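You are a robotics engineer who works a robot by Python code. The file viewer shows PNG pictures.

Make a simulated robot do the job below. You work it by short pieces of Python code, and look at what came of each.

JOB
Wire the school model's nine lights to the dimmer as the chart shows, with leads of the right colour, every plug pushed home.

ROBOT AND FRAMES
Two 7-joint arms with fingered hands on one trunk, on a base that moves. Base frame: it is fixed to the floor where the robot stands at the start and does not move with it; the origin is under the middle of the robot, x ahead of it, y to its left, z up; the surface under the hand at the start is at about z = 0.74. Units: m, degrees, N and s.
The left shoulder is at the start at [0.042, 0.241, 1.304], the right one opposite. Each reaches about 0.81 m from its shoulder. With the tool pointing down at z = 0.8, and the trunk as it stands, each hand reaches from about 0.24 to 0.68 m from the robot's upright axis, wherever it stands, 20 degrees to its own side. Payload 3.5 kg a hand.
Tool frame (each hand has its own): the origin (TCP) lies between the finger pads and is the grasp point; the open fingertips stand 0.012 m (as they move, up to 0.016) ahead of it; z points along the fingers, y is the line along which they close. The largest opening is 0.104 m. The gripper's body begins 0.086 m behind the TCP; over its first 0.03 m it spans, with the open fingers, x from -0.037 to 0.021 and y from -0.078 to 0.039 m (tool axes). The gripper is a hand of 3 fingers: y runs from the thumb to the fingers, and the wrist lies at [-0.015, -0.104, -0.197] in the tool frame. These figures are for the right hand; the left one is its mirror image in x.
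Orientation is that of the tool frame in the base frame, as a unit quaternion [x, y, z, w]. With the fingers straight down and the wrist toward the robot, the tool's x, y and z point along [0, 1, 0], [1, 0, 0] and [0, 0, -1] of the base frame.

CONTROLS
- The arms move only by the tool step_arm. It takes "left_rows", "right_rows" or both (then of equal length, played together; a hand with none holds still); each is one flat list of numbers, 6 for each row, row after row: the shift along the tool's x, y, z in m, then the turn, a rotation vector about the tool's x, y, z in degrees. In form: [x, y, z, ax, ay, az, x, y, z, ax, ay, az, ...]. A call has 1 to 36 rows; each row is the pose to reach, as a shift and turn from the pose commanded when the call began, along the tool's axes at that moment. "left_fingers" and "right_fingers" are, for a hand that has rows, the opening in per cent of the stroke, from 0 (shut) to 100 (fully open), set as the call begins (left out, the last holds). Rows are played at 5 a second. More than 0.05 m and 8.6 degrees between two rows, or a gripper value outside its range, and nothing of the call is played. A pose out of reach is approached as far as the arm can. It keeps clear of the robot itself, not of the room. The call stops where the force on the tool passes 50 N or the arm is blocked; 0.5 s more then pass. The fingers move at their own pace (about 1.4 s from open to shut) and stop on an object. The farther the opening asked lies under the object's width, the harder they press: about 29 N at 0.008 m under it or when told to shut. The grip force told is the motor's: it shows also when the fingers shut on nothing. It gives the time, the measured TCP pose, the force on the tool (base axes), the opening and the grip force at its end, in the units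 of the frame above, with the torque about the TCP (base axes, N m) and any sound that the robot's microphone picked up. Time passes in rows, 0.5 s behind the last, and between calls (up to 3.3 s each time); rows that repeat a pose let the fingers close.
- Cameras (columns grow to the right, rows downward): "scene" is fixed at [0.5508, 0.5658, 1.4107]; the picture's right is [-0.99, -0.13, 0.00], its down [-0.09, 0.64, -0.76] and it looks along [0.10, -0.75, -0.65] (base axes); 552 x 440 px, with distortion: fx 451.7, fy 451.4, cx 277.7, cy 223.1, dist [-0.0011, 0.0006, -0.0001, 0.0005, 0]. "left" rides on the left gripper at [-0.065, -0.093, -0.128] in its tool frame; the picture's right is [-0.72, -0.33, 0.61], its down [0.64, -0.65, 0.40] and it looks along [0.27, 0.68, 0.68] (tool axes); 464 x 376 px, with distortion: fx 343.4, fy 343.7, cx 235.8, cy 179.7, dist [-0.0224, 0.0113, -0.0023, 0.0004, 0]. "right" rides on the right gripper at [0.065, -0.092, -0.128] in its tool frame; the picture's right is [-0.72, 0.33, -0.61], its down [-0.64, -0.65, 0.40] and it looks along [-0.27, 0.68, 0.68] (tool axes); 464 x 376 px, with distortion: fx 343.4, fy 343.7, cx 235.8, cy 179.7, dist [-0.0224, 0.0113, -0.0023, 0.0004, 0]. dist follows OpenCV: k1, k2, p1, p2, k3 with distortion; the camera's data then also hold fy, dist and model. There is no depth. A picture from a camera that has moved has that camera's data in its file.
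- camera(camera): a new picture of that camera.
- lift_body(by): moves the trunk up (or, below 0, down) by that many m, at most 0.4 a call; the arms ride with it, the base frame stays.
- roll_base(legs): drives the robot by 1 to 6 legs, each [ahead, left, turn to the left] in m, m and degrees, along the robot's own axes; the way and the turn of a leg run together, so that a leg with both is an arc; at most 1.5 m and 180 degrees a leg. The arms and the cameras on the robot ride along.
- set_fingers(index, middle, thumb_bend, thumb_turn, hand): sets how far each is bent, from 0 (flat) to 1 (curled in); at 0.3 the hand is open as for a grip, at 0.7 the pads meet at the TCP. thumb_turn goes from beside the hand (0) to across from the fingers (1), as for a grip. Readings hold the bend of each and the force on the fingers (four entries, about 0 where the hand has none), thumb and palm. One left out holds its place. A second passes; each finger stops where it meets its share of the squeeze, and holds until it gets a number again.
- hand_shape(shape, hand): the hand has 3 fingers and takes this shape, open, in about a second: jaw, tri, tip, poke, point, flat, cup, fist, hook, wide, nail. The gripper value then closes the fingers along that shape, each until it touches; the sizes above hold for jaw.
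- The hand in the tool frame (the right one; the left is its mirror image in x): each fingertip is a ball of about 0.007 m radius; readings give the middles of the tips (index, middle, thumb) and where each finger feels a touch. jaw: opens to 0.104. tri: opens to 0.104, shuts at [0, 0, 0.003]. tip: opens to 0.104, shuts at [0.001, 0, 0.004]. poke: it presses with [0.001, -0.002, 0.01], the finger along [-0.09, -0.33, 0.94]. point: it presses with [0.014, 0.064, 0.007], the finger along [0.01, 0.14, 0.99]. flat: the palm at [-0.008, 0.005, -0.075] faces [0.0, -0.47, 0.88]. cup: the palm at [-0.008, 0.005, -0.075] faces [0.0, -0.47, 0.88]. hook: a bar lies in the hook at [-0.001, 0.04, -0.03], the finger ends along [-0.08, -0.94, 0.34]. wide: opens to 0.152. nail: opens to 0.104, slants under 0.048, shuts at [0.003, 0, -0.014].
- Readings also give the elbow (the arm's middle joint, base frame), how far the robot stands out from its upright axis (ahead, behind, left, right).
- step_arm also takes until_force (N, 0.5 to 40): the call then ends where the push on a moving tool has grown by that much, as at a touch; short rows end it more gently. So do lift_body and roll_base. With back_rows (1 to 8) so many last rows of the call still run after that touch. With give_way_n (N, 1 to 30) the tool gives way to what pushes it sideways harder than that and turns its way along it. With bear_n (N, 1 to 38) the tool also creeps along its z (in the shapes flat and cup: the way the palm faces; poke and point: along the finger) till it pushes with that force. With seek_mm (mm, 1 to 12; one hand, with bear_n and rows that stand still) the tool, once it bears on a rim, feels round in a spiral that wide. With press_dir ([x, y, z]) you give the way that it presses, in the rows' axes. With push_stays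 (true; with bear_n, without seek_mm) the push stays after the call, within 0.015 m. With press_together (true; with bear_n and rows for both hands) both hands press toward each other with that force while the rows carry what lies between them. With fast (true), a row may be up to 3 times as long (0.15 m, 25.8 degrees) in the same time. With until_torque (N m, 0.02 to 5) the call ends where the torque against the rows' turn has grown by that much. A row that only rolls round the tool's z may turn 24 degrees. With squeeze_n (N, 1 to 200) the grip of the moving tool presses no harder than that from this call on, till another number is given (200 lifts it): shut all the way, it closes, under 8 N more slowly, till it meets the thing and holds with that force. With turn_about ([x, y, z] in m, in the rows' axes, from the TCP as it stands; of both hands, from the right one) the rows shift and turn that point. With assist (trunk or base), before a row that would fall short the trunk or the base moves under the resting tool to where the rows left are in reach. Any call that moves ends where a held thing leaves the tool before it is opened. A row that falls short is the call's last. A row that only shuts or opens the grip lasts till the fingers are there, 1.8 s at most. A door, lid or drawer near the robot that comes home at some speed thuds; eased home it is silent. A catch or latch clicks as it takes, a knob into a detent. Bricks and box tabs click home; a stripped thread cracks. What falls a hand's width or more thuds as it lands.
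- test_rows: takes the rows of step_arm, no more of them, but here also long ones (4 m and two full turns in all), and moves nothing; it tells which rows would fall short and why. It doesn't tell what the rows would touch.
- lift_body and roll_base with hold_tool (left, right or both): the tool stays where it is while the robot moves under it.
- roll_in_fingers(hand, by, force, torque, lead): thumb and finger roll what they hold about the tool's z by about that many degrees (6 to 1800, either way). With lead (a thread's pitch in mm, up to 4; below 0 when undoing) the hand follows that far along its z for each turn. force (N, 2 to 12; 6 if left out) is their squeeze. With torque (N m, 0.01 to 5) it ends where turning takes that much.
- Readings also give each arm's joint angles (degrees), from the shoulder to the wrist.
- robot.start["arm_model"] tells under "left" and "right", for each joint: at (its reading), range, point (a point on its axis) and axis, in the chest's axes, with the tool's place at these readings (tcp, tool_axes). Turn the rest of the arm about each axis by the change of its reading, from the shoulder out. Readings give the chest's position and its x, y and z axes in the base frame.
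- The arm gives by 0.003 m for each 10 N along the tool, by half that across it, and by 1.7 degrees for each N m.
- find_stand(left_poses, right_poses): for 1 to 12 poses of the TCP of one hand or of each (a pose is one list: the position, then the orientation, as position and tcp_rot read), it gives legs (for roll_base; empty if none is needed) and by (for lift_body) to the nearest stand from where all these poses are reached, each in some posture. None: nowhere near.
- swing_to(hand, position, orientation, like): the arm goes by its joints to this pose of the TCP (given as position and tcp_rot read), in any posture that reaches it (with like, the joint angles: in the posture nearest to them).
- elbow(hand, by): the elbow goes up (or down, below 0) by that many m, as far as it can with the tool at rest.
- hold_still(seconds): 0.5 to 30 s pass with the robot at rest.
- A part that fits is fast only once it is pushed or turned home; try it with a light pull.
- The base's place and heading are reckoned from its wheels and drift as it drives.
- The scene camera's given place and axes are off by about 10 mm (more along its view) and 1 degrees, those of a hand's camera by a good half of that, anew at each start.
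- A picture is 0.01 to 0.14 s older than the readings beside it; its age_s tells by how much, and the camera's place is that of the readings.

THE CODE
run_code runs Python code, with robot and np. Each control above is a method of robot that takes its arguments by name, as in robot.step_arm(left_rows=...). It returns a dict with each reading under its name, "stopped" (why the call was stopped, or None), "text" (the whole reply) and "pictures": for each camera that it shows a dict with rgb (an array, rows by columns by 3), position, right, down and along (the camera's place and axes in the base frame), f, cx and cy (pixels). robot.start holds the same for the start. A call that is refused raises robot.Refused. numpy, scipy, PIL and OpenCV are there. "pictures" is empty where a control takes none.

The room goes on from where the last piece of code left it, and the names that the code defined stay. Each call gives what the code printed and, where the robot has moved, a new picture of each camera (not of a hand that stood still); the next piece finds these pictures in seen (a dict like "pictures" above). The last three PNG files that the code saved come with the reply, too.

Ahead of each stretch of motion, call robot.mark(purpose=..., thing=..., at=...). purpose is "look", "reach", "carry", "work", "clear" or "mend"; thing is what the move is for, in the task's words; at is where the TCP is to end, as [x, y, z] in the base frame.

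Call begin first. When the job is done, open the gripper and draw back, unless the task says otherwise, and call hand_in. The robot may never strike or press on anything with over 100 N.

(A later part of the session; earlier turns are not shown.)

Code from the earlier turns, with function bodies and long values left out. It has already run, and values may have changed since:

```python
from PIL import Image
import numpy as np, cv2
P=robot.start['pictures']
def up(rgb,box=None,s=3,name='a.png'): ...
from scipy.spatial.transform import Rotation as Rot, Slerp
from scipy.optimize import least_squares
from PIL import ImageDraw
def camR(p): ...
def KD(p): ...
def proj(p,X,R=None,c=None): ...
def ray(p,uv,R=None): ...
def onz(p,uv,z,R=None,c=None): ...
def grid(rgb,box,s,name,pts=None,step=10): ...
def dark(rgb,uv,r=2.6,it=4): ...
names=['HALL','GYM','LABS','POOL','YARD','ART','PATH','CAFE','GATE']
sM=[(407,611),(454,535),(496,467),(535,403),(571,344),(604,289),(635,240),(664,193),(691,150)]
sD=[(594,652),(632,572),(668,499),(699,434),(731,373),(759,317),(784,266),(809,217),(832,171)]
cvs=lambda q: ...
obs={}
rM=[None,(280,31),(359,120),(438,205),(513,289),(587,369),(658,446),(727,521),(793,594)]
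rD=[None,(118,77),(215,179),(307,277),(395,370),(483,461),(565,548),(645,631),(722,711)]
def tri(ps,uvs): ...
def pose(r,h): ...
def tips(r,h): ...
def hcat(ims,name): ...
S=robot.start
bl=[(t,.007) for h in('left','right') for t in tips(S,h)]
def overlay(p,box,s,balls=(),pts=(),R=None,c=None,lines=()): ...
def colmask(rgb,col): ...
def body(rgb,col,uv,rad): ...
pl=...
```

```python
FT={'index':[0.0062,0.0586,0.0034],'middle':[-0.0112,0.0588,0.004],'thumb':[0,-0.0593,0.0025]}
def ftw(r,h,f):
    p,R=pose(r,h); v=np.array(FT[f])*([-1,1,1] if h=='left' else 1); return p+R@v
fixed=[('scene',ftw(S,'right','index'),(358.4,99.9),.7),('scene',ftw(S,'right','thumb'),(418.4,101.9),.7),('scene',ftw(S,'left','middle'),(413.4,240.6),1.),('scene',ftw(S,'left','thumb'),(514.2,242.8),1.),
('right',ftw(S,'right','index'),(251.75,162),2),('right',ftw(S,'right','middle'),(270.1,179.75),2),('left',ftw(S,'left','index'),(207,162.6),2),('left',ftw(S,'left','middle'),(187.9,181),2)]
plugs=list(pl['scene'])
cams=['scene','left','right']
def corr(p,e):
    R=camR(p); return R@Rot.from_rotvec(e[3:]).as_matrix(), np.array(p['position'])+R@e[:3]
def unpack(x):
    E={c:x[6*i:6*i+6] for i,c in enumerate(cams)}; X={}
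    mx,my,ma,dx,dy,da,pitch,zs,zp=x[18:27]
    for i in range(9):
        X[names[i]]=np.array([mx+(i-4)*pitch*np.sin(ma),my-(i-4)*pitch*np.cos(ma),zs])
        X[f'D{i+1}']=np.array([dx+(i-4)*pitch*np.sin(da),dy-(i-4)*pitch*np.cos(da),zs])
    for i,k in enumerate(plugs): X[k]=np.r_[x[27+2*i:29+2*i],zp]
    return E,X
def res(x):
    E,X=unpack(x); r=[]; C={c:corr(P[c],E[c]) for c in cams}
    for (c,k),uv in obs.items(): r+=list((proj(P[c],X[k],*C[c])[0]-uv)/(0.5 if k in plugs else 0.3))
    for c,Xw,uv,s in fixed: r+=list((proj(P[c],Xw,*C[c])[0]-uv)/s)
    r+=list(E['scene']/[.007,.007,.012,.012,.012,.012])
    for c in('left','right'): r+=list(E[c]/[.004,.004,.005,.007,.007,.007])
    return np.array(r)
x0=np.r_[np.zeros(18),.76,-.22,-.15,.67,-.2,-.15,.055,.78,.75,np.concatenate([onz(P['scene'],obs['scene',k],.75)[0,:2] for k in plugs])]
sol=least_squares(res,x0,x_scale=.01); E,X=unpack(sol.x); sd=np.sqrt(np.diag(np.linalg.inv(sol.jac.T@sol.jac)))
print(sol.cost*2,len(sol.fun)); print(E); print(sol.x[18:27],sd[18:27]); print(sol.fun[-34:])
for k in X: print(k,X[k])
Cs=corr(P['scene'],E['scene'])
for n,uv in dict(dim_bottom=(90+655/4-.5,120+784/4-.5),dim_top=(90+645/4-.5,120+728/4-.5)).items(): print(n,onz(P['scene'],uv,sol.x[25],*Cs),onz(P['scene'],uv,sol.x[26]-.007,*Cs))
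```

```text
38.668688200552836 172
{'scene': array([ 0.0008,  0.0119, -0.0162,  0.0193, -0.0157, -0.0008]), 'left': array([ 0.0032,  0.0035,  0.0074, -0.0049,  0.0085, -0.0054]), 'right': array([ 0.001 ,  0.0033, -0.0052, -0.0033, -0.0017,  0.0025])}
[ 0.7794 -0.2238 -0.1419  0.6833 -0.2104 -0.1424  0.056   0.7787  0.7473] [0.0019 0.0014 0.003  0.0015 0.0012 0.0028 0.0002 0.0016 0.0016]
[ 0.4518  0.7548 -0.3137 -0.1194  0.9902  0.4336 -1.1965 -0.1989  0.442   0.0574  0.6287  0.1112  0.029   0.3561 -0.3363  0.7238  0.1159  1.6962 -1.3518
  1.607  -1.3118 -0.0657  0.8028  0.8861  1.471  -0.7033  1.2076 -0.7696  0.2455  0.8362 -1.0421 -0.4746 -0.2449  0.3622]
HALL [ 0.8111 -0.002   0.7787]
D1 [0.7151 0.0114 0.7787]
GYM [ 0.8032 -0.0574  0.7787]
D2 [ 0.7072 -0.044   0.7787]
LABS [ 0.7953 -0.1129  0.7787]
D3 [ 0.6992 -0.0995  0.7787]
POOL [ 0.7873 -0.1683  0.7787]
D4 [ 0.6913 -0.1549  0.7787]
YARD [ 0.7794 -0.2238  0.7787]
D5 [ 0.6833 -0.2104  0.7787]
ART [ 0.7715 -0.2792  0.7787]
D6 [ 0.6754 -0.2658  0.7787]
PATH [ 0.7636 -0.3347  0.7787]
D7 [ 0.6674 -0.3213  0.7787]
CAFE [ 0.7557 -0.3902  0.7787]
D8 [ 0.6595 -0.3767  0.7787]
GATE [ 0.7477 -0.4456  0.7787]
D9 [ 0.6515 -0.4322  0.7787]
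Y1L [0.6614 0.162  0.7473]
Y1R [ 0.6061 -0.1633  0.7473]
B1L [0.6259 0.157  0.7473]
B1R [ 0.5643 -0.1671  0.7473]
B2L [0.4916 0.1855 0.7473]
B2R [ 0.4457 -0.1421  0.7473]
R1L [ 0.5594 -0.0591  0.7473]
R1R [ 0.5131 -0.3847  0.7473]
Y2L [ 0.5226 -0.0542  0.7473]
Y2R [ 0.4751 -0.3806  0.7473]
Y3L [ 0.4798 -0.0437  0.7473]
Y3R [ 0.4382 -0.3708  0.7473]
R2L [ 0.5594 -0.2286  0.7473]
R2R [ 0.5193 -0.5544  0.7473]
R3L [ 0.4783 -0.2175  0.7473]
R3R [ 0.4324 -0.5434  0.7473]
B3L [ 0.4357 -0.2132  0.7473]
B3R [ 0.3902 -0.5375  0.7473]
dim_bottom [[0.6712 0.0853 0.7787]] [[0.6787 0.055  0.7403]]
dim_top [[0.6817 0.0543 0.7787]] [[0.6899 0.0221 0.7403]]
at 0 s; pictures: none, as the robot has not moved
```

```python
al=-0.142; A_=np.array([np.cos(al),np.sin(al),0]); L_=np.array([-np.sin(al),np.cos(al),0]); Z_=np.array([0,0,1.])
O_=np.r_[X['D5'][:2],0]
def t2w(a,l,z): return O_+a*A_+l*L_+z*Z_
def w2t(p): p=np.asarray(p)-O_; return np.stack([p@A_,p@L_,p@Z_],-1)
C0={c:corr(P[c],E[c]) for c in cams}
for k in plugs: print(k,w2t(X[k]))
print('robot',w2t([0,0,0]))
w4=lambda u,v:(90+u/4-.5,120+v/4-.5)
for n,uv in dict(edge1=w4(1112,1170),edge2=w4(1262,145),lrim=w4(600,1040),rrimbot=w4(1000,105)).items(): print(n,w2t(onz(P['scene'],uv,.74,*C0['scene'])))
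def tri2(cs,uvs):
    A=np.zeros((3,3));b=np.zeros(3)
    for (p,R,c),uv in zip(cs,uvs):
        d=ray(p,uv,R)[0]; M=np.eye(3)-np.outer(d,d); A+=M; b+=M@c
    return np.linalg.solve(A,b)
cc=lambda c:(P[c],*C0[c])
r3=lambda u,v:(u/3-.5,v/3-.5)
print('lamp path',w2t(tri2([cc('scene'),cc('right')],[w4(516,152),r3(772,338)])))
print('lamp yard',w2t(tri2([cc('scene'),cc('right')],[w4(392,243),r3(664,163)])))
print('pool apex',w2t(tri2([cc('scene'),cc('right')],[w4(468,285),r3(508,77)])))
print('hall apex',w2t(tri2([cc('scene'),cc('left')],[w4(338,515),(286,21.5)])))
# top-down rectified views
def ortho(p,R,c,z,a0,a1,l0,l1,res=.0007):
    aa,ll=np.meshgrid(np.arange(a1,a0,-res),np.arange(l1,l0,-res),indexing='ij')
    W=O_+aa[...,None]*A_+ll[...,None]*L_+z*Z_
    uv=proj(p,W.reshape(-1,3),R,c).reshape(aa.shape+(2,)).astype(np.float32)
    return Image.fromarray(cv2.remap(np.asarray(p['rgb']).astype(np.uint8),uv[...,0],uv[...,1],cv2.INTER_CUBIC))
ortho(*cc('scene'),.747,-.3,.35,-.48,.46).save('o1.png')
im=ortho(*cc('right'),.747,-.23,-.05,-.22,.06,.0002); im.save('o2.png')
```

```text
Y1L [-0.0744  0.3655  0.7473]
Y1R [-0.0832  0.0357  0.7473]
B1L [-0.1088  0.3555  0.7473]
B1R [-0.1239  0.026   0.7473]
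B2L [-0.2458  0.3647  0.7473]
B2R [-0.2449  0.0339  0.7473]
R1L [-0.144   0.1322  0.7473]
R1R [-0.1438 -0.1967  0.7473]
Y2L [-0.1812  0.1318  0.7473]
Y2R [-0.182  -0.198   0.7473]
Y3L [-0.2251  0.1362  0.7473]
Y3R [-0.2199 -0.1935  0.7473]
R2L [-0.1201 -0.0356  0.7473]
R2R [-0.1137 -0.3638  0.7473]
R3L [-0.202  -0.0361  0.7473]
R3R [-0.2013 -0.3652  0.7473]
B3L [-0.2447 -0.0378  0.7473]
B3R [-0.2439 -0.3653  0.7473]
robot [-0.7062  0.1115  0.    ]
edge1 [[-0.2735  0.3912  0.74  ]]
edge2 [[-0.2708 -0.401   0.74  ]]
lrim [[-0.0635  0.3942  0.74  ]]
rrimbot [[-0.0814 -0.407   0.74  ]]
lamp path [ 0.1724 -0.1116  0.8302]
lamp yard [0.2033 0.0006 0.8308]
pool apex [0.1197 0.0679 0.8562]
hall apex [0.1248 0.2225 0.8271]
at 0 s; pictures: o1.png, o2.png
```

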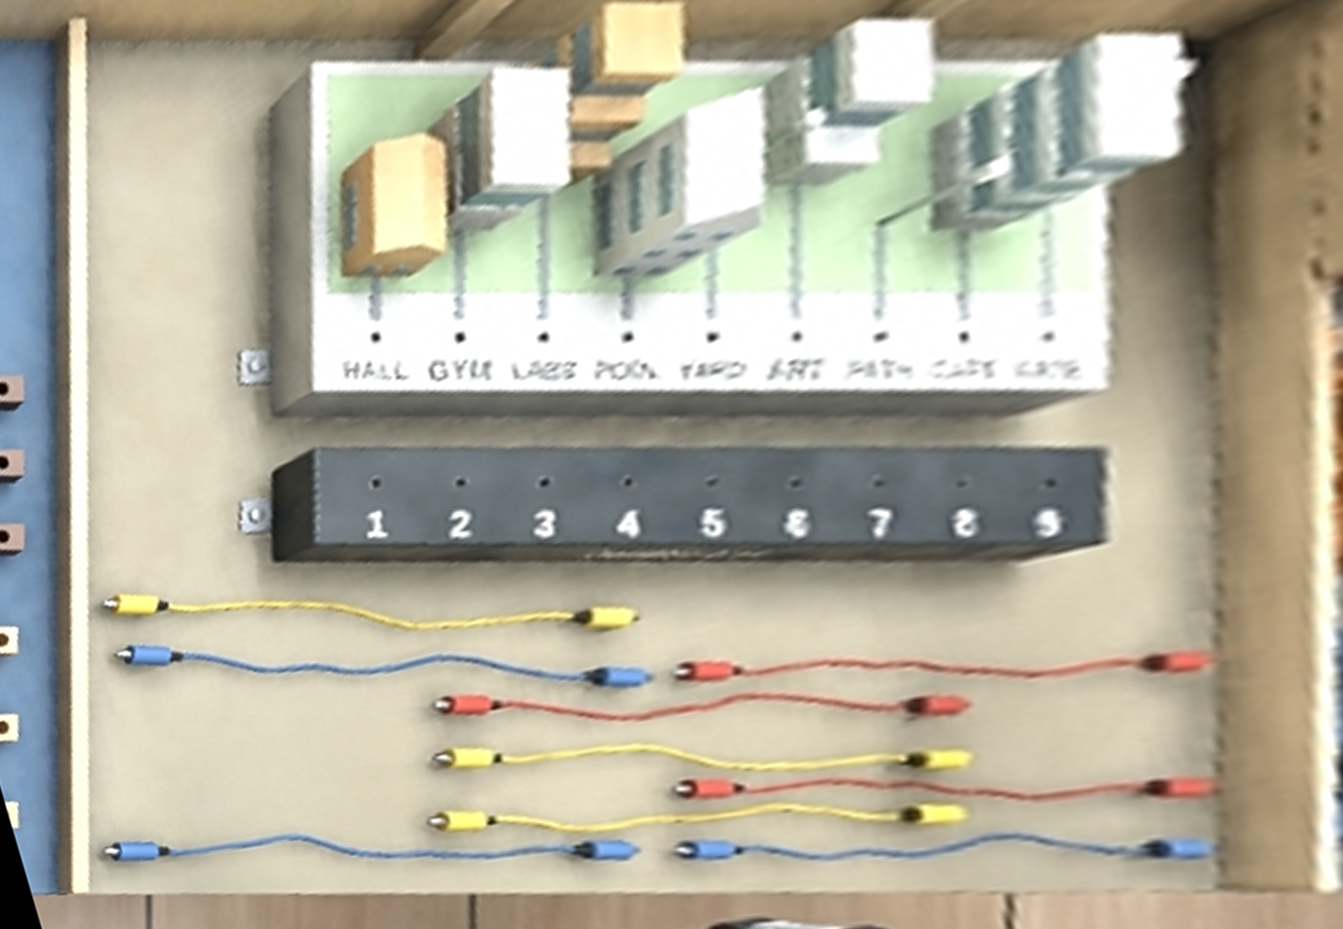

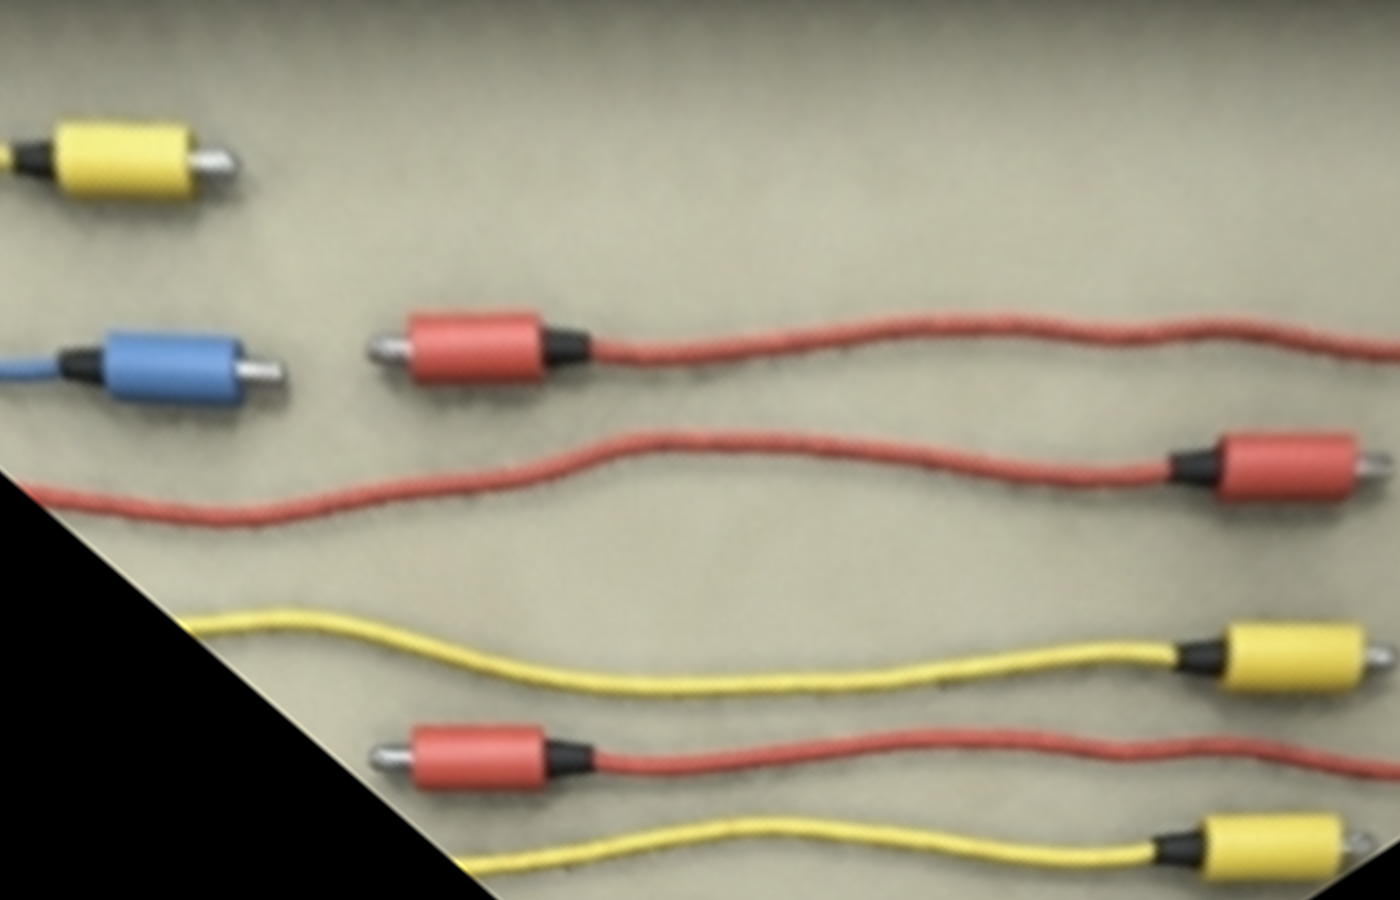

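```python
AM=S['arm_model']
def rodr(a,t):
    K=np.array([[0,-a[2],a[1]],[a[2],0,-a[0]],[-a[1],a[0],0]]); return np.eye(3)+np.sin(t)*K+(1-np.cos(t))*K@K
ARM={}
for h in('left','right'):
    m=AM[h]; ax=np.array(m['axis']); ax/=np.linalg.norm(ax,axis=1)[:,None]
    U,_,Vt=np.linalg.svd(np.array(m['tool_axes']).T)
    ARM[h]=dict(q0=np.radians(m['at']),rng=np.radians(m['range']),pt=np.array(m['point']),ax=ax,tcp=np.array(m['tcp']),R=U@Vt)
def fk(h,q):
    m=ARM[h]; R=np.eye(3); t=np.zeros(3); pts=[];axs=[]
    for i in range(7):
        pts.append(R@m['pt'][i]+t); axs.append(R@m['ax'][i])
        Ri=rodr(m['ax'][i],q[i]-m['q0'][i]); t=t+R@(m['pt'][i]-Ri@m['pt'][i]); R=R@Ri
    return R@m['tcp']+t,R@m['R'],np.array(pts),np.array(axs)
def ik(h,p,R,chest,q=None,it=60):
    cp,cR=chest; p=cR.T@(p-cp); R=cR.T@R; m=ARM[h]; q=m['q0'].copy() if q is None else q.copy()
    mid=m['rng'].mean(1); half=(m['rng'][:,1]-m['rng'][:,0])/2
    for i in range(it):
        t,Rt,pts,axs=fk(h,q); e=np.r_[p-t,.2*Rot.from_matrix(R@Rt.T).as_rotvec()]
        J=np.r_[np.cross(axs,t-pts).T,.2*axs.T]; Ji=J.T@np.linalg.inv(J@J.T+1e-4*np.eye(6))
        u=(q-mid)/half; g=-u**5*.15*(i<it-15)
        dq=Ji@e+(np.eye(7)-Ji@J)@g; dq*=min(1,.25/(np.abs(dq).max()+1e-9)); q=np.clip(q+dq,m['rng'][:,0],m['rng'][:,1])
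    t,Rt,pts,axs=fk(h,q); err=np.linalg.norm(np.r_[p-t,.2*Rot.from_matrix(R@Rt.T).as_rotvec()])
    return q,err,pts@cR.T+cp
SG={'right':1,'left':-1}
def Rgrasp(h,th,yaw=0):
    d=-SG[h]*L_; z=np.sin(th)*d-np.cos(th)*Z_; y=A_
    return rodr(Z_,yaw)@np.array([np.cross(y,z),y,z]).T
def Rins(h,th,psi):
    f=A_*np.cos(psi)+SG[h]*L_*np.sin(psi); z=np.cos(th)*f-np.sin(th)*Z_
    y=SG[h]*np.cross(f,Z_)
    return np.array([np.cross(y,z),y,z]).T
th=np.radians(42)
for h in SG: print(h,Rins(h,th,np.radians(40))@(Rgrasp(h,th).T@(-SG[h]*L_)))
jobs=[('Y1','HALL','D3'),('B1','D1','GYM'),('B2','D2','POOL'),('Y2','LABS','D5'),('Y3','D4','ART'),('R1','YARD','D7'),('B3','D6','CAFE'),('R2','PATH','D9'),('R3','D8','GATE')]
pq=lambda p,R:list(map(float,np.r_[p,Rot.from_matrix(R).as_quat()]))
for g in range(3):
    lp=[];rp=[]
    for ld,sl,sr in jobs[3*g:3*g+3]:
        lp+=[pq(X[ld+'L'],Rgrasp('left',th)),pq(X[sl]+.015*Z_,Rins('left',th,np.radians(40)))]
        rp+=[pq(X[ld+'R'],Rgrasp('right',th)),pq(X[sr]+.015*Z_,Rins('right',th,np.radians(40)))]
    r=robot.find_stand(left_poses=lp,right_poses=rp); print(r['text'])
for h in SG:
    t,Rt,pts,axs=fk(h,ARM[h]['q0']); print(h,(pts-t)@Rt,axs@Rt)
```

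```text
right [-0. -0. -1.]
left [ 0.  0. -1.]
legs: [[0.075, -0.15, 0.0], [0.0, 0.0, 15.0]]
by: -0.3
legs: [[0.075, -0.225, 0.0]]
by: -0.2
legs: [[0.075, -0.075, 0.0], [0.0, 0.0, -30.0]]
by: -0.3
right [[ 0.1278 -0.4149 -0.2797]
 [ 0.0608 -0.4149 -0.2797]
 [ 0.0206 -0.3942 -0.2013]
 [-0.0728 -0.3179 -0.0256]
 [-0.0616 -0.2357 -0.0689]
 [-0.0151 -0.1045 -0.1972]
 [-0.0151 -0.0714 -0.1533]] [[-1.     -0.0002  0.0003]
 [ 0.0003 -0.9667  0.2558]
 [-0.4437  0.2291  0.8664]
 [-0.8961 -0.1045 -0.4313]
 [ 0.2453  0.6933 -0.6777]
 [-0.969   0.1974 -0.1488]
 [ 0.      0.6018  0.7987]]
left [[ 0.0375 -0.3444 -0.2613]
 [ 0.1045 -0.3444 -0.2613]
 [ 0.1068 -0.3236 -0.1733]
 [ 0.1008 -0.2493  0.0263]
 [ 0.0681 -0.187  -0.0353]
 [ 0.0151 -0.1045 -0.1972]
 [ 0.0151 -0.0713 -0.1533]] [[-1.      0.      0.    ]
 [ 0.      0.9733 -0.2296]
 [-0.0248 -0.2295 -0.973 ]
 [-0.9211 -0.373   0.1114]
 [ 0.28   -0.436   0.8553]
 [-0.9512 -0.2465  0.1858]
 [ 0.     -0.6019 -0.7986]]
at 0 s; pictures: scene
```

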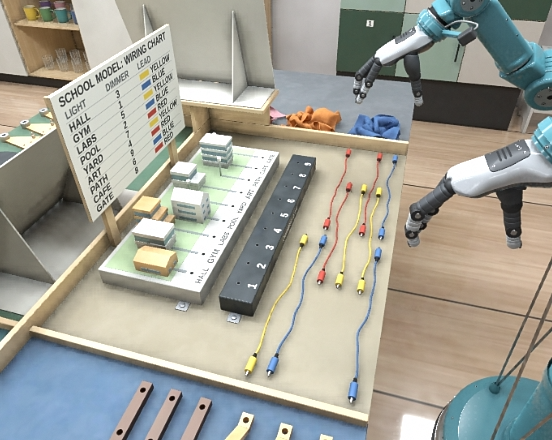

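```python
def chest_at(a,l,z,tilt=.06,yaw=0):
    Rz=rodr(Z_,al+yaw); return t2w(a,l,z),Rz@rodr(np.array([0,1.,0]),tilt)
def margin(h,q): m=ARM[h]['rng']; return np.degrees(np.minimum(q-m[:,0],m[:,1]-q))
def evalstand(g,a,l,z,psi=40,verbose=False,tilt=.06):
    ch=chest_at(a,l,z,tilt); out=[]
    for ld,sl,sr in jobs[3*g:3*g+3]:
        for h,k,s in(('left',ld+'L',sl),('right',ld+'R',sr)):
            q,e,pts=ik(h,X[k],Rgrasp(h,th),ch); q2,e2,pts2=ik(h,X[s]+.015*Z_,Rins(h,th,np.radians(psi)),ch,q)
            out+=[(e,margin(h,q).min()),(e2,margin(h,q2).min())]
            if verbose:
                print(h,k,round(e,4),np.degrees(q).round(),w2t(pts[3]).round(2)); print('   ',s,round(e2,4),np.degrees(q2).round(),w2t(pts2[3]).round(2))
    out=np.array(out); return (out[:,0]>.002).sum(),out[:,0].max().round(3),out[:,1].min().round()
for z in(1.12,1.18,1.24):
    for a in(-.6,-.55,-.5,-.45):
        print(z,a,evalstand(0,a,.17,z),evalstand(1,a,0,z))
evalstand(0,-.53,.17,1.15,verbose=True)
```

```text
1.12 -0.6 (np.int64(0), np.float64(0.0), np.float64(9.0)) (np.int64(0), np.float64(0.0), np.float64(8.0))
1.12 -0.55 (np.int64(0), np.float64(0.0), np.float64(14.0)) (np.int64(0), np.float64(0.0), np.float64(14.0))
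1.12 -0.5 (np.int64(0), np.float64(0.0), np.float64(15.0)) (np.int64(0), np.float64(0.0), np.float64(14.0))
1.12 -0.45 (np.int64(0), np.float64(0.0), np.float64(11.0)) (np.int64(0), np.float64(0.0), np.float64(13.0))
1.18 -0.6 (np.int64(1), np.float64(0.022), np.float64(1.0)) (np.int64(1), np.float64(0.024), np.float64(1.0))
1.18 -0.55 (np.int64(0), np.float64(0.0), np.float64(12.0)) (np.int64(0), np.float64(0.0), np.float64(12.0))
1.18 -0.5 (np.int64(0), np.float64(0.0), np.float64(16.0)) (np.int64(0), np.float64(0.0), np.float64(16.0))
1.18 -0.45 (np.int64(0), np.float64(0.0), np.float64(18.0)) (np.int64(0), np.float64(0.0), np.float64(18.0))
1.24 -0.6 (np.int64(3), np.float64(0.061), np.float64(5.0)) (np.int64(3), np.float64(0.05), np.float64(1.0))
1.24 -0.55 (np.int64(1), np.float64(0.007), np.float64(3.0)) (np.int64(1), np.float64(0.009), np.float64(2.0))
1.24 -0.5 (np.int64(0), np.float64(0.0), np.float64(12.0)) (np.int64(0), np.float64(0.0), np.float64(12.0))
1.24 -0.45 (np.int64(0), np.float64(0.0), np.float64(16.0)) (np.int64(0), np.float64(0.0), np.float64(16.0))
left Y1L 0.0 [ 19.   2. -35.  92. -41. -88.  15.] [-0.41  0.4   0.86]
    HALL 0.0 [ 34.  -3. -31.  70. -25. -53. 109.] [-0.33  0.38  0.9 ]
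right Y1R 0.0 [ 22.  -4. -42.  86. -43. -93.  21.] [-0.39 -0.03  0.87]
    D3 0.0 [ 17.   1. -33.  96. -29. -62. 105.] [-0.42 -0.06  0.86]
left B1L 0.0 [ 12.  -0. -34.  98. -47. -89.  13.] [-0.44  0.39  0.85]
    D1 0.0 [ 17.   0. -33.  96. -30. -62. 105.] [-0.42  0.4   0.86]
right B1R 0.0 [ 13.  -4. -39.  96. -50. -93.  16.] [-0.44 -0.03  0.86]
    GYM 0.0 [ 39.  -7. -38.  61. -28. -54. 118.] [-0.32 -0.01  0.92]
left B2L 0.0 [-15.   0. -36. 121. -61. -87.  11.] [-0.58  0.39  0.85]
    D2 0.0 [ 22.  -4. -41.  88. -34. -65. 113.] [-0.39  0.37  0.87]
right B2R 0.0 [-11.  -6. -43. 113. -67. -91.  15.] [-0.56 -0.02  0.86]
    POOL 0.0 [ 30.   1. -23.  76. -20. -50.  98.] [-0.35 -0.06  0.89]
at 0 s; pictures: none, as the robot has not moved
```

```python
LOG=[]
def show(r,hs=('left','right')):
    print('t',r['t'],'stopped',r['stopped'])
    for h in hs:
        print(' ',h,'tcp',w2t(r[h+'_position']),'F',r[h+'_ft_force'],'T',r[h+'_wrist_torque'],'w',r[h+'_width'],'g',r[h+'_gripper_force'],'ff',r[h+'_finger forces'])
        print('     q',r[h+'_joint angles'],'elbow',w2t(r[h+'_elbow']).round(3),'tips',r[h+'_fingertips'])
robot.mark(purpose='reach',thing='yellow lead',at=list(map(float,X['Y1R'])))
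r=robot.hand_shape(shape='tip',hand='left'); r=robot.hand_shape(shape='tip',hand='right')
r=robot.lift_body(by=-0.1); show(r); print(r['text'])
```

```text
t 3.6 stopped None
  left tcp [-0.3437  0.3018  0.9439] F [0.6, -0.3, -0.5] T [0.03, 0.0, 0.0] w 0.104 g 0.1 ff [0.0, 0.0, 0.0, 0.0, 0.0, 0.1]
     q [15.0, -5.4, -21.2, 142.3, -16.2, -115.2, 9.3] elbow [-0.603  0.329  0.912] tips [[-0.0002, 0.0577, 0.0018], [0.0089, -0.0036, -0.0476], [0.0, -0.0596, 0.0027]]
  right tcp [-0.2118 -0.1222  0.9265] F [-0.5, 0.3, 0.8] T [0.02, -0.01, 0.03] w 0.1039 g 0.1 ff [0.0, 0.1, 0.0, 0.1, 0.0, 0.0]
     q [18.3, 32.2, -1.6, 127.7, 27.9, -96.2, 20.2] elbow [-0.512 -0.262  0.96 ] tips [[0.0001, 0.0578, 0.0018], [-0.008, -0.0033, -0.0468], [-0.0002, -0.0589, 0.0024]]
t: 3.6
left_position: [0.3858, 0.137, 0.9439]
left_tcp_rot: [0.707, 0.708, -0.001, 0.0]
left_ft_force: [0.6, -0.3, -0.5]
left_wrist_torque: [0.03, 0.0, 0.0]
left_width: 0.104
left_gripper_force: 0.1
left_shape: tip
left_bend: [0.3, 0.93, 0.3, 0.97]
left_finger forces: [0.0, 0.0, 0.0, 0.0, 0.0, 0.1]
left_fingertips: [[-0.0002, 0.0577, 0.0018], [0.0089, -0.0036, -0.0476], [0.0, -0.0596, 0.0027]]
left_joint angles: [15.0, -5.4, -21.2, 142.3, -16.2, -115.2, 9.3]
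left_elbow: [0.1327, 0.2007, 0.9125]
right_position: [0.4564, -0.3014, 0.9265]
right_tcp_rot: [0.707, 0.707, 0.0, 0.001]
right_ft_force: [-0.5, 0.3, 0.8]
right_wrist_torque: [0.02, -0.01, 0.03]
right_width: 0.1039
right_gripper_force: 0.1
right_shape: tip
right_bend: [0.3, 0.93, 0.3, 0.97]
right_finger forces: [0.0, 0.1, 0.0, 0.1, 0.0, 0.0]
right_fingertips: [[0.0001, 0.0578, 0.0018], [-0.008, -0.0033, -0.0468], [-0.0002, -0.0589, 0.0024]]
right_joint angles: [18.3, 32.2, -1.6, 127.7, 27.9, -96.2, 20.2]
right_elbow: [0.1396, -0.3976, 0.9601]
trunk travel left (down, up): [-0.3, 0.454]
robot x, y, heading: [0.0013, 0.0046, -0.1]
stands out: [0.524, 0.24, 0.298, 0.471]
chest position: [0.0435, -0.0004, 1.2059]
chest axes: [[0.992, 0.0, -0.1265], [0.0, 1.0, -0.0001], [0.1265, 0.0001, 0.992]]
at 4 s; pictures: scene, right, left
```

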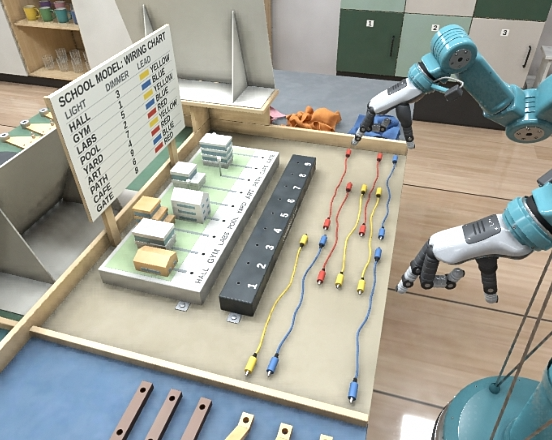

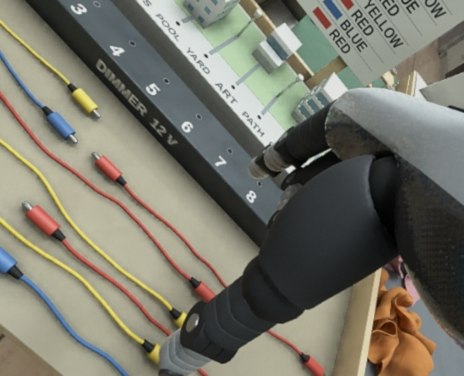

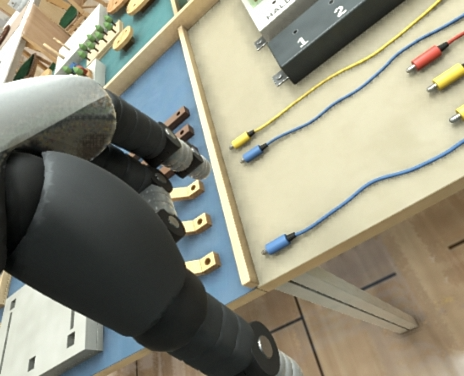

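```python
socks=names+[f'D{i}' for i in range(1,10)]
class Cal: pass
cal=Cal(); cal.views=[]; cal.fixed=[]; cal.stand=0
cal.E={c:E[c].copy() for c in cams}; cal.T=[np.r_[O_[:2],al]]; cal.Tprior=[None]
cal.geo=np.array([0.097,0.0,0.056,0.7787,0.7465,0.0])  # row gap, row shift, pitch, z socket, z plug axis, row skew
cal.pl={k:w2t(X[k])[:2] for k in plugs}; cal.extra=[]
def ptT(k,geo=None,plx=None):
    geo=cal.geo if geo is None else geo; plx=cal.pl if plx is None else plx
    if k in names: i=names.index(k); return np.array([geo[0]+geo[5]*(4-i)*geo[2],geo[1]+(4-i)*geo[2],geo[3]])
    if k[0]=='D': return np.array([0,(5-int(k[1]))*geo[2],geo[3]])
    return np.r_[plx[k],geo[4]]
def T2W(T,p): return rodr(Z_,T[2])@p+np.r_[T[:2],0]
def W(k,st=None): return T2W(cal.T[cal.stand if st is None else st],ptT(k))
def setframe():
    global O_,A_,L_,al
    T=cal.T[cal.stand]; al=T[2]; O_=np.r_[T[:2],0]; A_=np.array([np.cos(al),np.sin(al),0]); L_=np.array([-np.sin(al),np.cos(al),0])
for c in cams: cal.views.append(dict(cam=c,p=P[c],st=0,obs={k:v for (c2,k),v in obs.items() if c2==c},w=1,e=np.zeros(6)))
cal.fixed=[(P[c],c,Xw,np.array(uv),s,0) for c,Xw,uv,s in fixed]
def campose(c,p,st=None):
    R,cc_=corr(p,cal.E[c])
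    if c=='scene':
        st=cal.stand if st is None else st; T0,T1=cal.T[0],cal.T[st]; Rz=rodr(Z_,T1[2]-T0[2])
        return Rz@R, Rz@(cc_-np.r_[T0[:2],0])+np.r_[T1[:2],0]
    return R,cc_
def solve(verbose=True):
    ns=len(cal.T); hv=[v for v in cal.views if v['cam']!='scene']
    def unp(x):
        E={c:x[6*i:6*i+6] for i,c in enumerate(cams)}; geo=x[18:24]; plx={k:x[24+2*i:26+2*i] for i,k in enumerate(plugs)}
        T=[x[60+3*i:63+3*i] for i in range(ns)]; return E,geo,plx,T
    for v in cal.views:
        v['R0']=camR(v['p']); v['ks']=list(v['obs']); v['uv']=np.array([v['obs'][k] for k in v['ks']])
        v['sg']=np.repeat([0.6 if k in plugs else 0.3 for k in v['ks']],2)/v['w']
    def vres(v,E,pts,T,e=np.zeros(6)):
        ee=E[v['cam']]+e; R=v['R0']@Rot.from_rotvec(ee[3:]).as_matrix(); c=v['p']['position']+v['R0']@ee[:3]
        t=T[0 if v['cam']=='scene' else v['st']]
        Xw=np.array([pts[k] for k in v['ks']])@rodr(Z_,t[2]).T+np.r_[t[:2],0]
        return (proj(v['p'],Xw,R,c)-v['uv']).ravel()
    pts={k:ptT(k) for k in socks+plugs}
    for v in cal.views:   # whiten, allowing for the noise of each pose reading
        r0=vres(v,cal.E,pts,cal.T); C=np.diag(v['sg']**2)
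        if v['cam']!='scene':
            J=np.array([(vres(v,cal.E,pts,cal.T,np.eye(6)[i]*1e-5)-r0)/1e-5 for i in range(6)]).T*np.array([4e-4]*3+[1.5e-3]*3); C=C+J@J.T
        v['Wh']=np.linalg.inv(np.linalg.cholesky(C))
    def f(x):
        E,geo,plx,T=unp(x); pts={k:ptT(k,geo,plx) for k in socks+plugs}; r=[v['Wh']@vres(v,E,pts,T) for v in cal.views]
        for p,c,Xw,uv,s,st in cal.fixed:
            if c=='scene' and st: Xw=rodr(Z_,T[0][2]-T[st][2])@(Xw-np.r_[T[st][:2],0])+np.r_[T[0][:2],0]
            r.append((proj(p,Xw,*corr(p,E[c]))[0]-uv)/s)
        r.append(E['scene']/[.007,.007,.012,.012,.012,.012])
        for c in('left','right'): r.append(E[c]/[.004,.004,.005,.007,.007,.007])
        for i in range(1,ns): r.append((T[i]-T[i-1])/[.02,.02,.03])
        r.append([geo[5]/.002,geo[1]/.002])
        for fn in cal.extra: r.append(np.atleast_1d(fn(E,geo,plx,T)))
        return np.concatenate(r)
    x0=np.r_[np.concatenate([cal.E[c] for c in cams]),cal.geo,np.concatenate([cal.pl[k] for k in plugs]),np.concatenate(cal.T)]
    s=least_squares(f,x0,x_scale=.01,loss='soft_l1',f_scale=2.5,max_nfev=15); cal.E,cal.geo,cal.pl,cal.T=unp(s.x); setframe()
    sd=np.sqrt(np.diag(np.linalg.inv(s.jac.T@s.jac))); pts={k:ptT(k) for k in socks+plugs}
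    for v in cal.views: v['res']=vres(v,cal.E,pts,cal.T).reshape(-1,2)
    if verbose:
        print('chi2',round(2*s.cost,1),len(s.fun),'geo',cal.geo,sd[18:24]); print('T',cal.T[-1],sd[-3:]); print('E',cal.E)
        for v in cal.views[-4:]: print(' ',v['cam'],len(v['ks']),'mean',v['res'].mean(0).round(2),'sd',v['res'].std(0).round(2))
def patch(p,R,c,Xc,half,res):
    g=np.arange(-half,half+res/2,res); aa,ll=np.meshgrid(-g,-g,indexing='ij')
    Wp=Xc+aa[...,None]*A_+ll[...,None]*L_
    uv=proj(p,Wp.reshape(-1,3),R,c).reshape(aa.shape+(2,)).astype(np.float32)
    return cv2.remap(np.asarray(p['rgb']).astype(np.uint8),uv[...,0],uv[...,1],cv2.INTER_CUBIC),Wp,uv
def inimg(p,R,c,Xw,m=6):
    if (Xw-c)@R[:,2]<.04: return False
    Y=(Xw-c)@R
    if np.hypot(Y[0],Y[1])/Y[2]>1: return False
    u,v=proj(p,Xw,R,c)[0]; H,W_=p['rgb'].shape[:2]; return m<u<W_-m and m<v<H-m
def findsock(c,p,k,half=.009):
    R,cc_=campose(c,p); Xw=W(k)
    if not inimg(p,R,cc_,Xw): return None
    res=.0002; im,Wp,uv=patch(p,R,cc_,Xw,half,res); g=im.astype(np.float32).mean(2)
    t=np.arange(-.0052,.00521,res); rr=np.hypot(*np.meshgrid(t,t))
    best=None
    for (inn,ring) in ([(-1,0)] if k in names else [(-1,.6),(-.2,1)]):
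        T=np.where(rr<.0024,inn,np.where(rr<.0035,ring,0)).astype(np.float32)
        T=cv2.GaussianBlur(T,(0,0),max(1.5,.6*np.linalg.norm(Xw-cc_)/p['f']/res))
        m=cv2.matchTemplate(g,T,cv2.TM_CCOEFF_NORMED); _,sc,_,(j,i)=cv2.minMaxLoc(m); n=len(t)//2
        if best is None or sc>best[0]: best=(sc,i+n,j+n)
    sc,i,j=best; return dict(sc=sc,uv=uv[i,j].astype(float),im=im,ij=(i,j),off=w2t(Wp[i,j])-w2t(Xw))
def findplug(c,p,k,half=.022):
    R,cc_=campose(c,p); Xw=W(k)
    if not inimg(p,R,cc_,Xw,14): return None
    res=.0002; im,Wp,uv=patch(p,R,cc_,Xw,half,res); m=colmask(im,k[0]).astype(np.float32)
    # silhouette of the body as seen from this camera, on the plane of its axis
    an=np.linspace(0,2*np.pi,24); ring=np.array([Xw+s*.013*L_+.0064*(np.cos(a)*A_+np.sin(a)*Z_) for s in(-1,1) for a in an])
    d=ring-cc_; q=cc_+d*((Xw[2]-cc_[2])/d[:,2])[:,None]-Xw
    ha,hl=np.abs(q@A_).max()+.002,np.abs(q@L_).max()+.002; na,nl=int(ha/res),int(hl/res)
    if 2*max(na,nl)+8>m.shape[0]: return None
    T=np.zeros((2*na+1,2*nl+1),np.float32); cv2.fillConvexPoly(T,cv2.convexHull(np.c_[nl-q@L_/res,na-q@A_/res].round().astype(np.int32)),1)
    T=cv2.GaussianBlur(T,(0,0),3); mm=cv2.matchTemplate(m,T,cv2.TM_CCOEFF_NORMED); _,sc,_,(j,i)=cv2.minMaxLoc(mm); i+=na;j+=nl
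    return dict(sc=sc,uv=uv[i,j].astype(float),im=im,ij=(i,j),off=w2t(Wp[i,j])-w2t(Xw))
def detect(pics,cs=('left','right'),ks=None,name='det.png',half=.009,ph=.024):
    out={}; tiles=[]
    for c in cs:
        if c not in pics: continue
        out[c]={}
        for k in (ks or socks+cal.lying):
            if k in cal.used: continue
            d=findsock(c,pics[c],k,half) if k in socks else findplug(c,pics[c],k,ph)
            if d is None or d['sc']<.5: continue
            out[c][k]=d; im=Image.fromarray(d['im']); s=120/im.width; im=im.resize((120,120),Image.BICUBIC); dr=ImageDraw.Draw(im)
            i,j=d['ij']; dr.ellipse([(j+.5)*s-1.5,(i+.5)*s-1.5,(j+.5)*s+1.5,(i+.5)*s+1.5],fill=(255,0,255)); dr.text((2,2),f"{c[0]} {k} {d['sc']:.2f}",fill=(255,0,255)); dr.text((2,108),f"{d['off'][0]*1e3:.1f} {d['off'][1]*1e3:.1f}",fill=(255,0,255)); tiles.append(im)
    if name and tiles:
        o=Image.new('RGB',(122*min(10,len(tiles)),122*((len(tiles)+9)//10)))
        for i,t in enumerate(tiles): o.paste(t,(122*(i%10),122*(i//10)))
        o.save(name)
    return out
def addviews(pics,det,smin=.8,pmin=.88,skip=()):
    for c in det:
        o={k:d['uv'] for k,d in det[c].items() if d['sc']>(smin if k in socks else pmin) and (c[0]+k) not in skip}
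        if o: cal.views.append(dict(cam=c,p=pics[c],st=cal.stand,obs=o,w=1))
cal.lying=list(plugs); cal.used=[]
solve()
det0=detect(P,cs=cams,name='det0.png'); pics1=dict(seen); det1=detect(pics1)
```

```text
chi2 34.7 174 geo [ 0.097   0.0003  0.056   0.7787  0.7473 -0.0003] [0.0005 0.0002 0.0002 0.0017 0.0017 0.0013]
T [ 0.6832 -0.2104 -0.1421] [0.0016 0.0014 0.003 ]
E {'scene': array([ 0.001 ,  0.0119, -0.0157,  0.0193, -0.0157, -0.0009]), 'left': array([ 0.0032,  0.0036,  0.0073, -0.0051,  0.0082, -0.0051]), 'right': array([ 0.001 ,  0.0033, -0.0052, -0.0035, -0.0012,  0.0023])}
  scene 36 mean [0.02 0.01] sd [0.11 0.21]
  left 9 mean [ 0.19 -0.18] sd [0.1  0.13]
  right 24 mean [-0.23  0.03] sd [0.07 0.07]
at 4 s; pictures: det0.png, det.png
```

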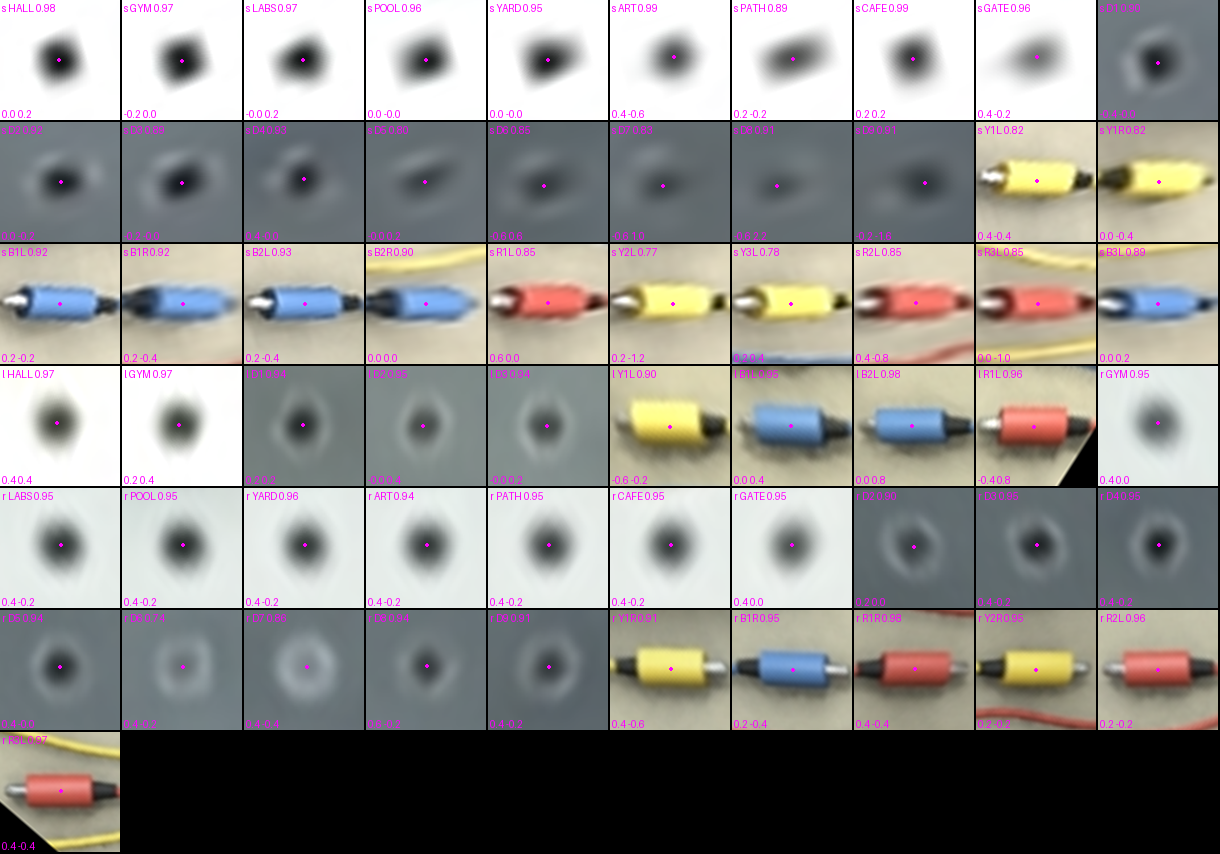

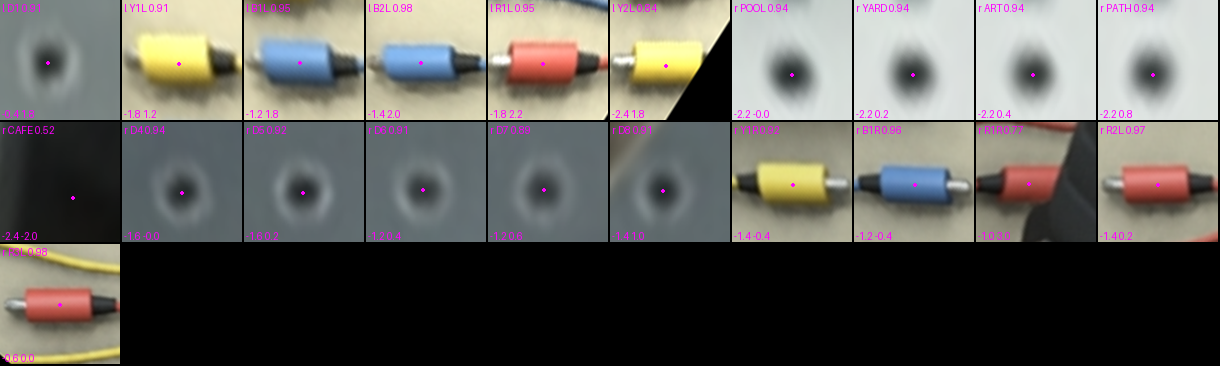

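```python
addviews(pics1,det1); solve()
X={k:W(k) for k in socks+plugs}
th=np.radians(38)
for a in(-.52,-.48,-.45):
    print(a,[evalstand(g,a,0,1.206,psi=25,tilt=.127) for g in range(3)],evalstand(0,a,.17,1.206,psi=25,tilt=.127),evalstand(0,a,.12,1.206,psi=25,tilt=.127))
evalstand(0,-.49,.17,1.206,psi=20,verbose=True,tilt=.127)
up(seen['scene']['rgb'],(390,190,552,320),7,'a.png')
```

```text
chi2 43.1 210 geo [ 0.0971  0.0003  0.0561  0.7782  0.7465 -0.0003] [0.0005 0.0002 0.0002 0.0015 0.0015 0.0012]
T [ 0.6837 -0.2101 -0.1425] [0.0015 0.0012 0.0029]
E {'scene': array([ 0.0002,  0.0118, -0.0179,  0.0186, -0.0154, -0.001 ]), 'left': array([ 0.0033,  0.0034,  0.0073, -0.0052,  0.008 , -0.005 ]), 'right': array([ 0.0008,  0.0034, -0.0056, -0.003 , -0.0002,  0.0031])}
  left 9 mean [-0.22  0.37] sd [0.07 0.04]
  right 24 mean [-0.55  0.17] sd [0.07 0.11]
  left 5 mean [ 0.46 -0.77] sd [0.15 0.24]
  right 13 mean [ 0.41 -0.17] sd [0.07 0.11]
-0.52 [(np.int64(4), np.float64(0.221), np.float64(0.0)), (np.int64(0), np.float64(0.0), np.float64(5.0)), (np.int64(3), np.float64(0.205), np.float64(0.0))] (np.int64(0), np.float64(0.0), np.float64(6.0)) (np.int64(1), np.float64(0.052), np.float64(0.0))
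-0.48 [(np.int64(3), np.float64(0.174), np.float64(0.0)), (np.int64(0), np.float64(0.0), np.float64(9.0)), (np.int64(2), np.float64(0.21), np.float64(0.0))] (np.int64(0), np.float64(0.0), np.float64(10.0)) (np.int64(0), np.float64(0.0), np.float64(2.0))
-0.45 [(np.int64(1), np.float64(0.291), np.float64(0.0)), (np.int64(0), np.float64(0.0), np.float64(11.0)), (np.int64(2), np.float64(0.12), np.float64(0.0))] (np.int64(0), np.float64(0.0), np.float64(11.0)) (np.int64(0), np.float64(0.0), np.float64(5.0))
left Y1L 0.0 [ 15.   5. -36.  93. -41. -83.  23.] [-0.41  0.42  0.91]
    HALL 0.0 [ 33. -11. -34.  59. -52. -61. 142.] [-0.32  0.34  0.95]
right Y1R 0.0 [ 18.  -1. -43.  87. -44. -88.  28.] [-0.39 -0.05  0.91]
    D3 0.0 [ 14.  -7. -37.  85. -57. -68. 136.] [-0.41 -0.02  0.91]
left B1L 0.0 [  9.   4. -36.  99. -46. -84.  23.] [-0.44  0.41  0.9 ]
    D1 0.0 [ 14.  -7. -38.  84. -57. -68. 136.] [-0.41  0.36  0.91]
right B1R 0.0 [  9.  -1. -41.  96. -49. -87.  26.] [-0.44 -0.05  0.9 ]
    GYM 0.0 [ 40. -17. -41.  45. -52. -64. 151.] [-0.3   0.04  0.98]
left B2L 0.0 [-17.   7. -38. 117. -59. -82.  26.] [-0.57  0.43  0.92]
    D2 0.0 [ 20. -12. -45.  73. -58. -73. 143.] [-0.38  0.33  0.93]
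right B2R 0.0 [-13.  -1. -44. 110. -65. -86.  28.] [-0.56 -0.05  0.91]
    POOL 0.0 [ 28.  -6. -26.  69. -50. -56. 133.] [-0.34 -0.03  0.93]
at 4 s; pictures: a.png
```

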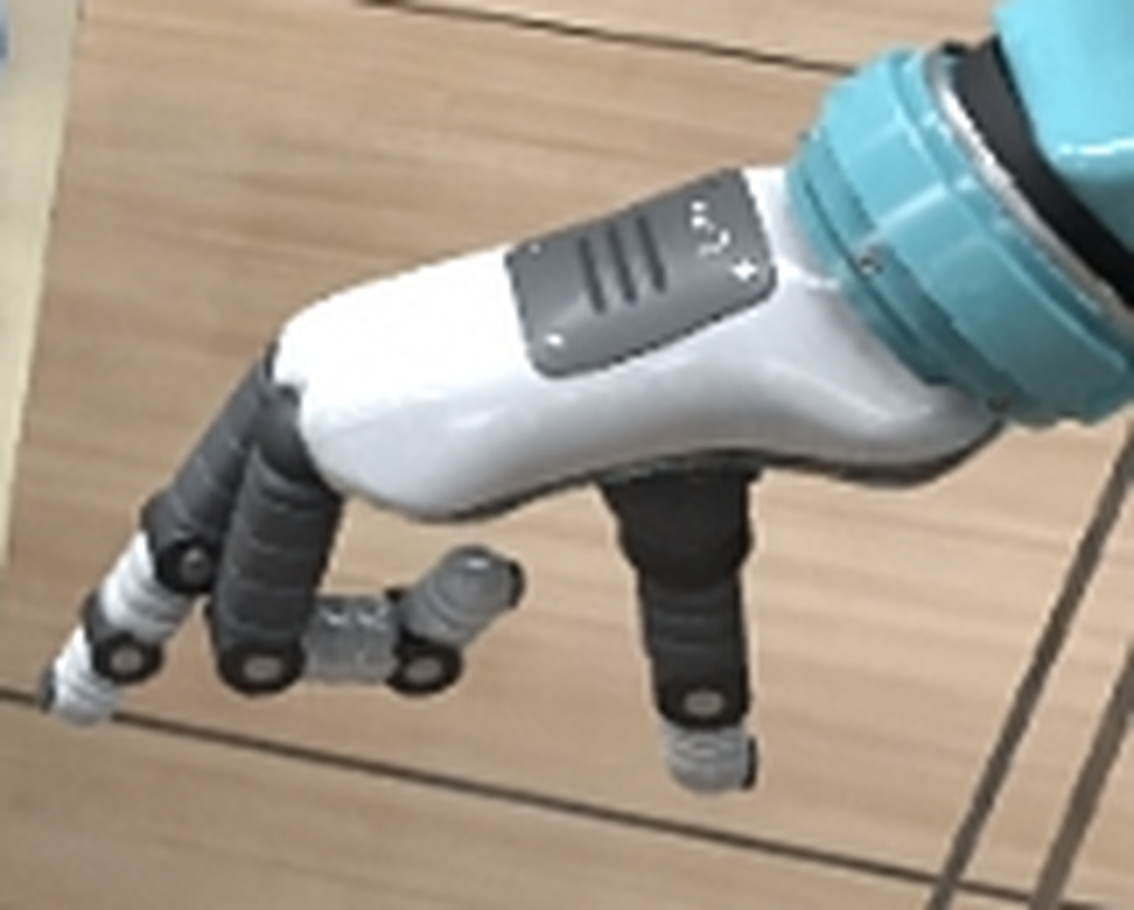

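```python
def drive(r,a,l):
    x,y,hd=r['robot x, y, heading']; hd=np.radians(hd); turn=al-hd
    d=rodr(Z_,-(hd+turn/2))@(t2w(a,l,0)-[x,y,0]); d[2]=0
    return robot.roll_base(legs=[[float(d[0]),float(d[1]),float(np.degrees(turn))]])
robot.mark(purpose='reach',thing='yellow lead',at=list(map(float,W('Y1R'))))
r=drive(r,-.528,.17); show(r); print(r['robot x, y, heading'],w2t(r['chest position']),r['stands out'])
cal.T.append(cal.T[-1].copy()); cal.stand=1
```

```text
t 5.4 stopped None
  left tcp [-0.1401  0.305   0.9436] F [0.9, -0.3, 0.8] T [0.0, -0.04, 0.01] w 0.104 g 0.0 ff [0.0, 0.0, 0.1, 0.1, 0.1, 0.0]
     q [14.9, -5.3, -21.2, 142.2, -16.2, -115.2, 9.3] elbow [-0.396  0.366  0.907] tips [[-0.0002, 0.0577, 0.0018], [0.0089, -0.0036, -0.0476], [0.0, -0.0596, 0.0027]]
  right tcp [-0.0671 -0.1315  0.9229] F [0.5, 0.4, 0.3] T [-0.02, 0.05, 0.01] w 0.1039 g 0.0 ff [0.0, 0.0, 0.0, 0.1, 0.1, 0.1]
     q [18.2, 32.1, -1.6, 127.7, 27.9, -96.1, 20.2] elbow [-0.383 -0.233  0.957] tips [[0.0001, 0.0578, 0.0018], [-0.008, -0.0033, -0.0468], [-0.0002, -0.0589, 0.0024]]
[0.1876, 0.0274, -7.4] [-0.4806  0.166   1.2054] [0.525, 0.24, 0.298, 0.471]
at 5 s; pictures: scene, right, left
```

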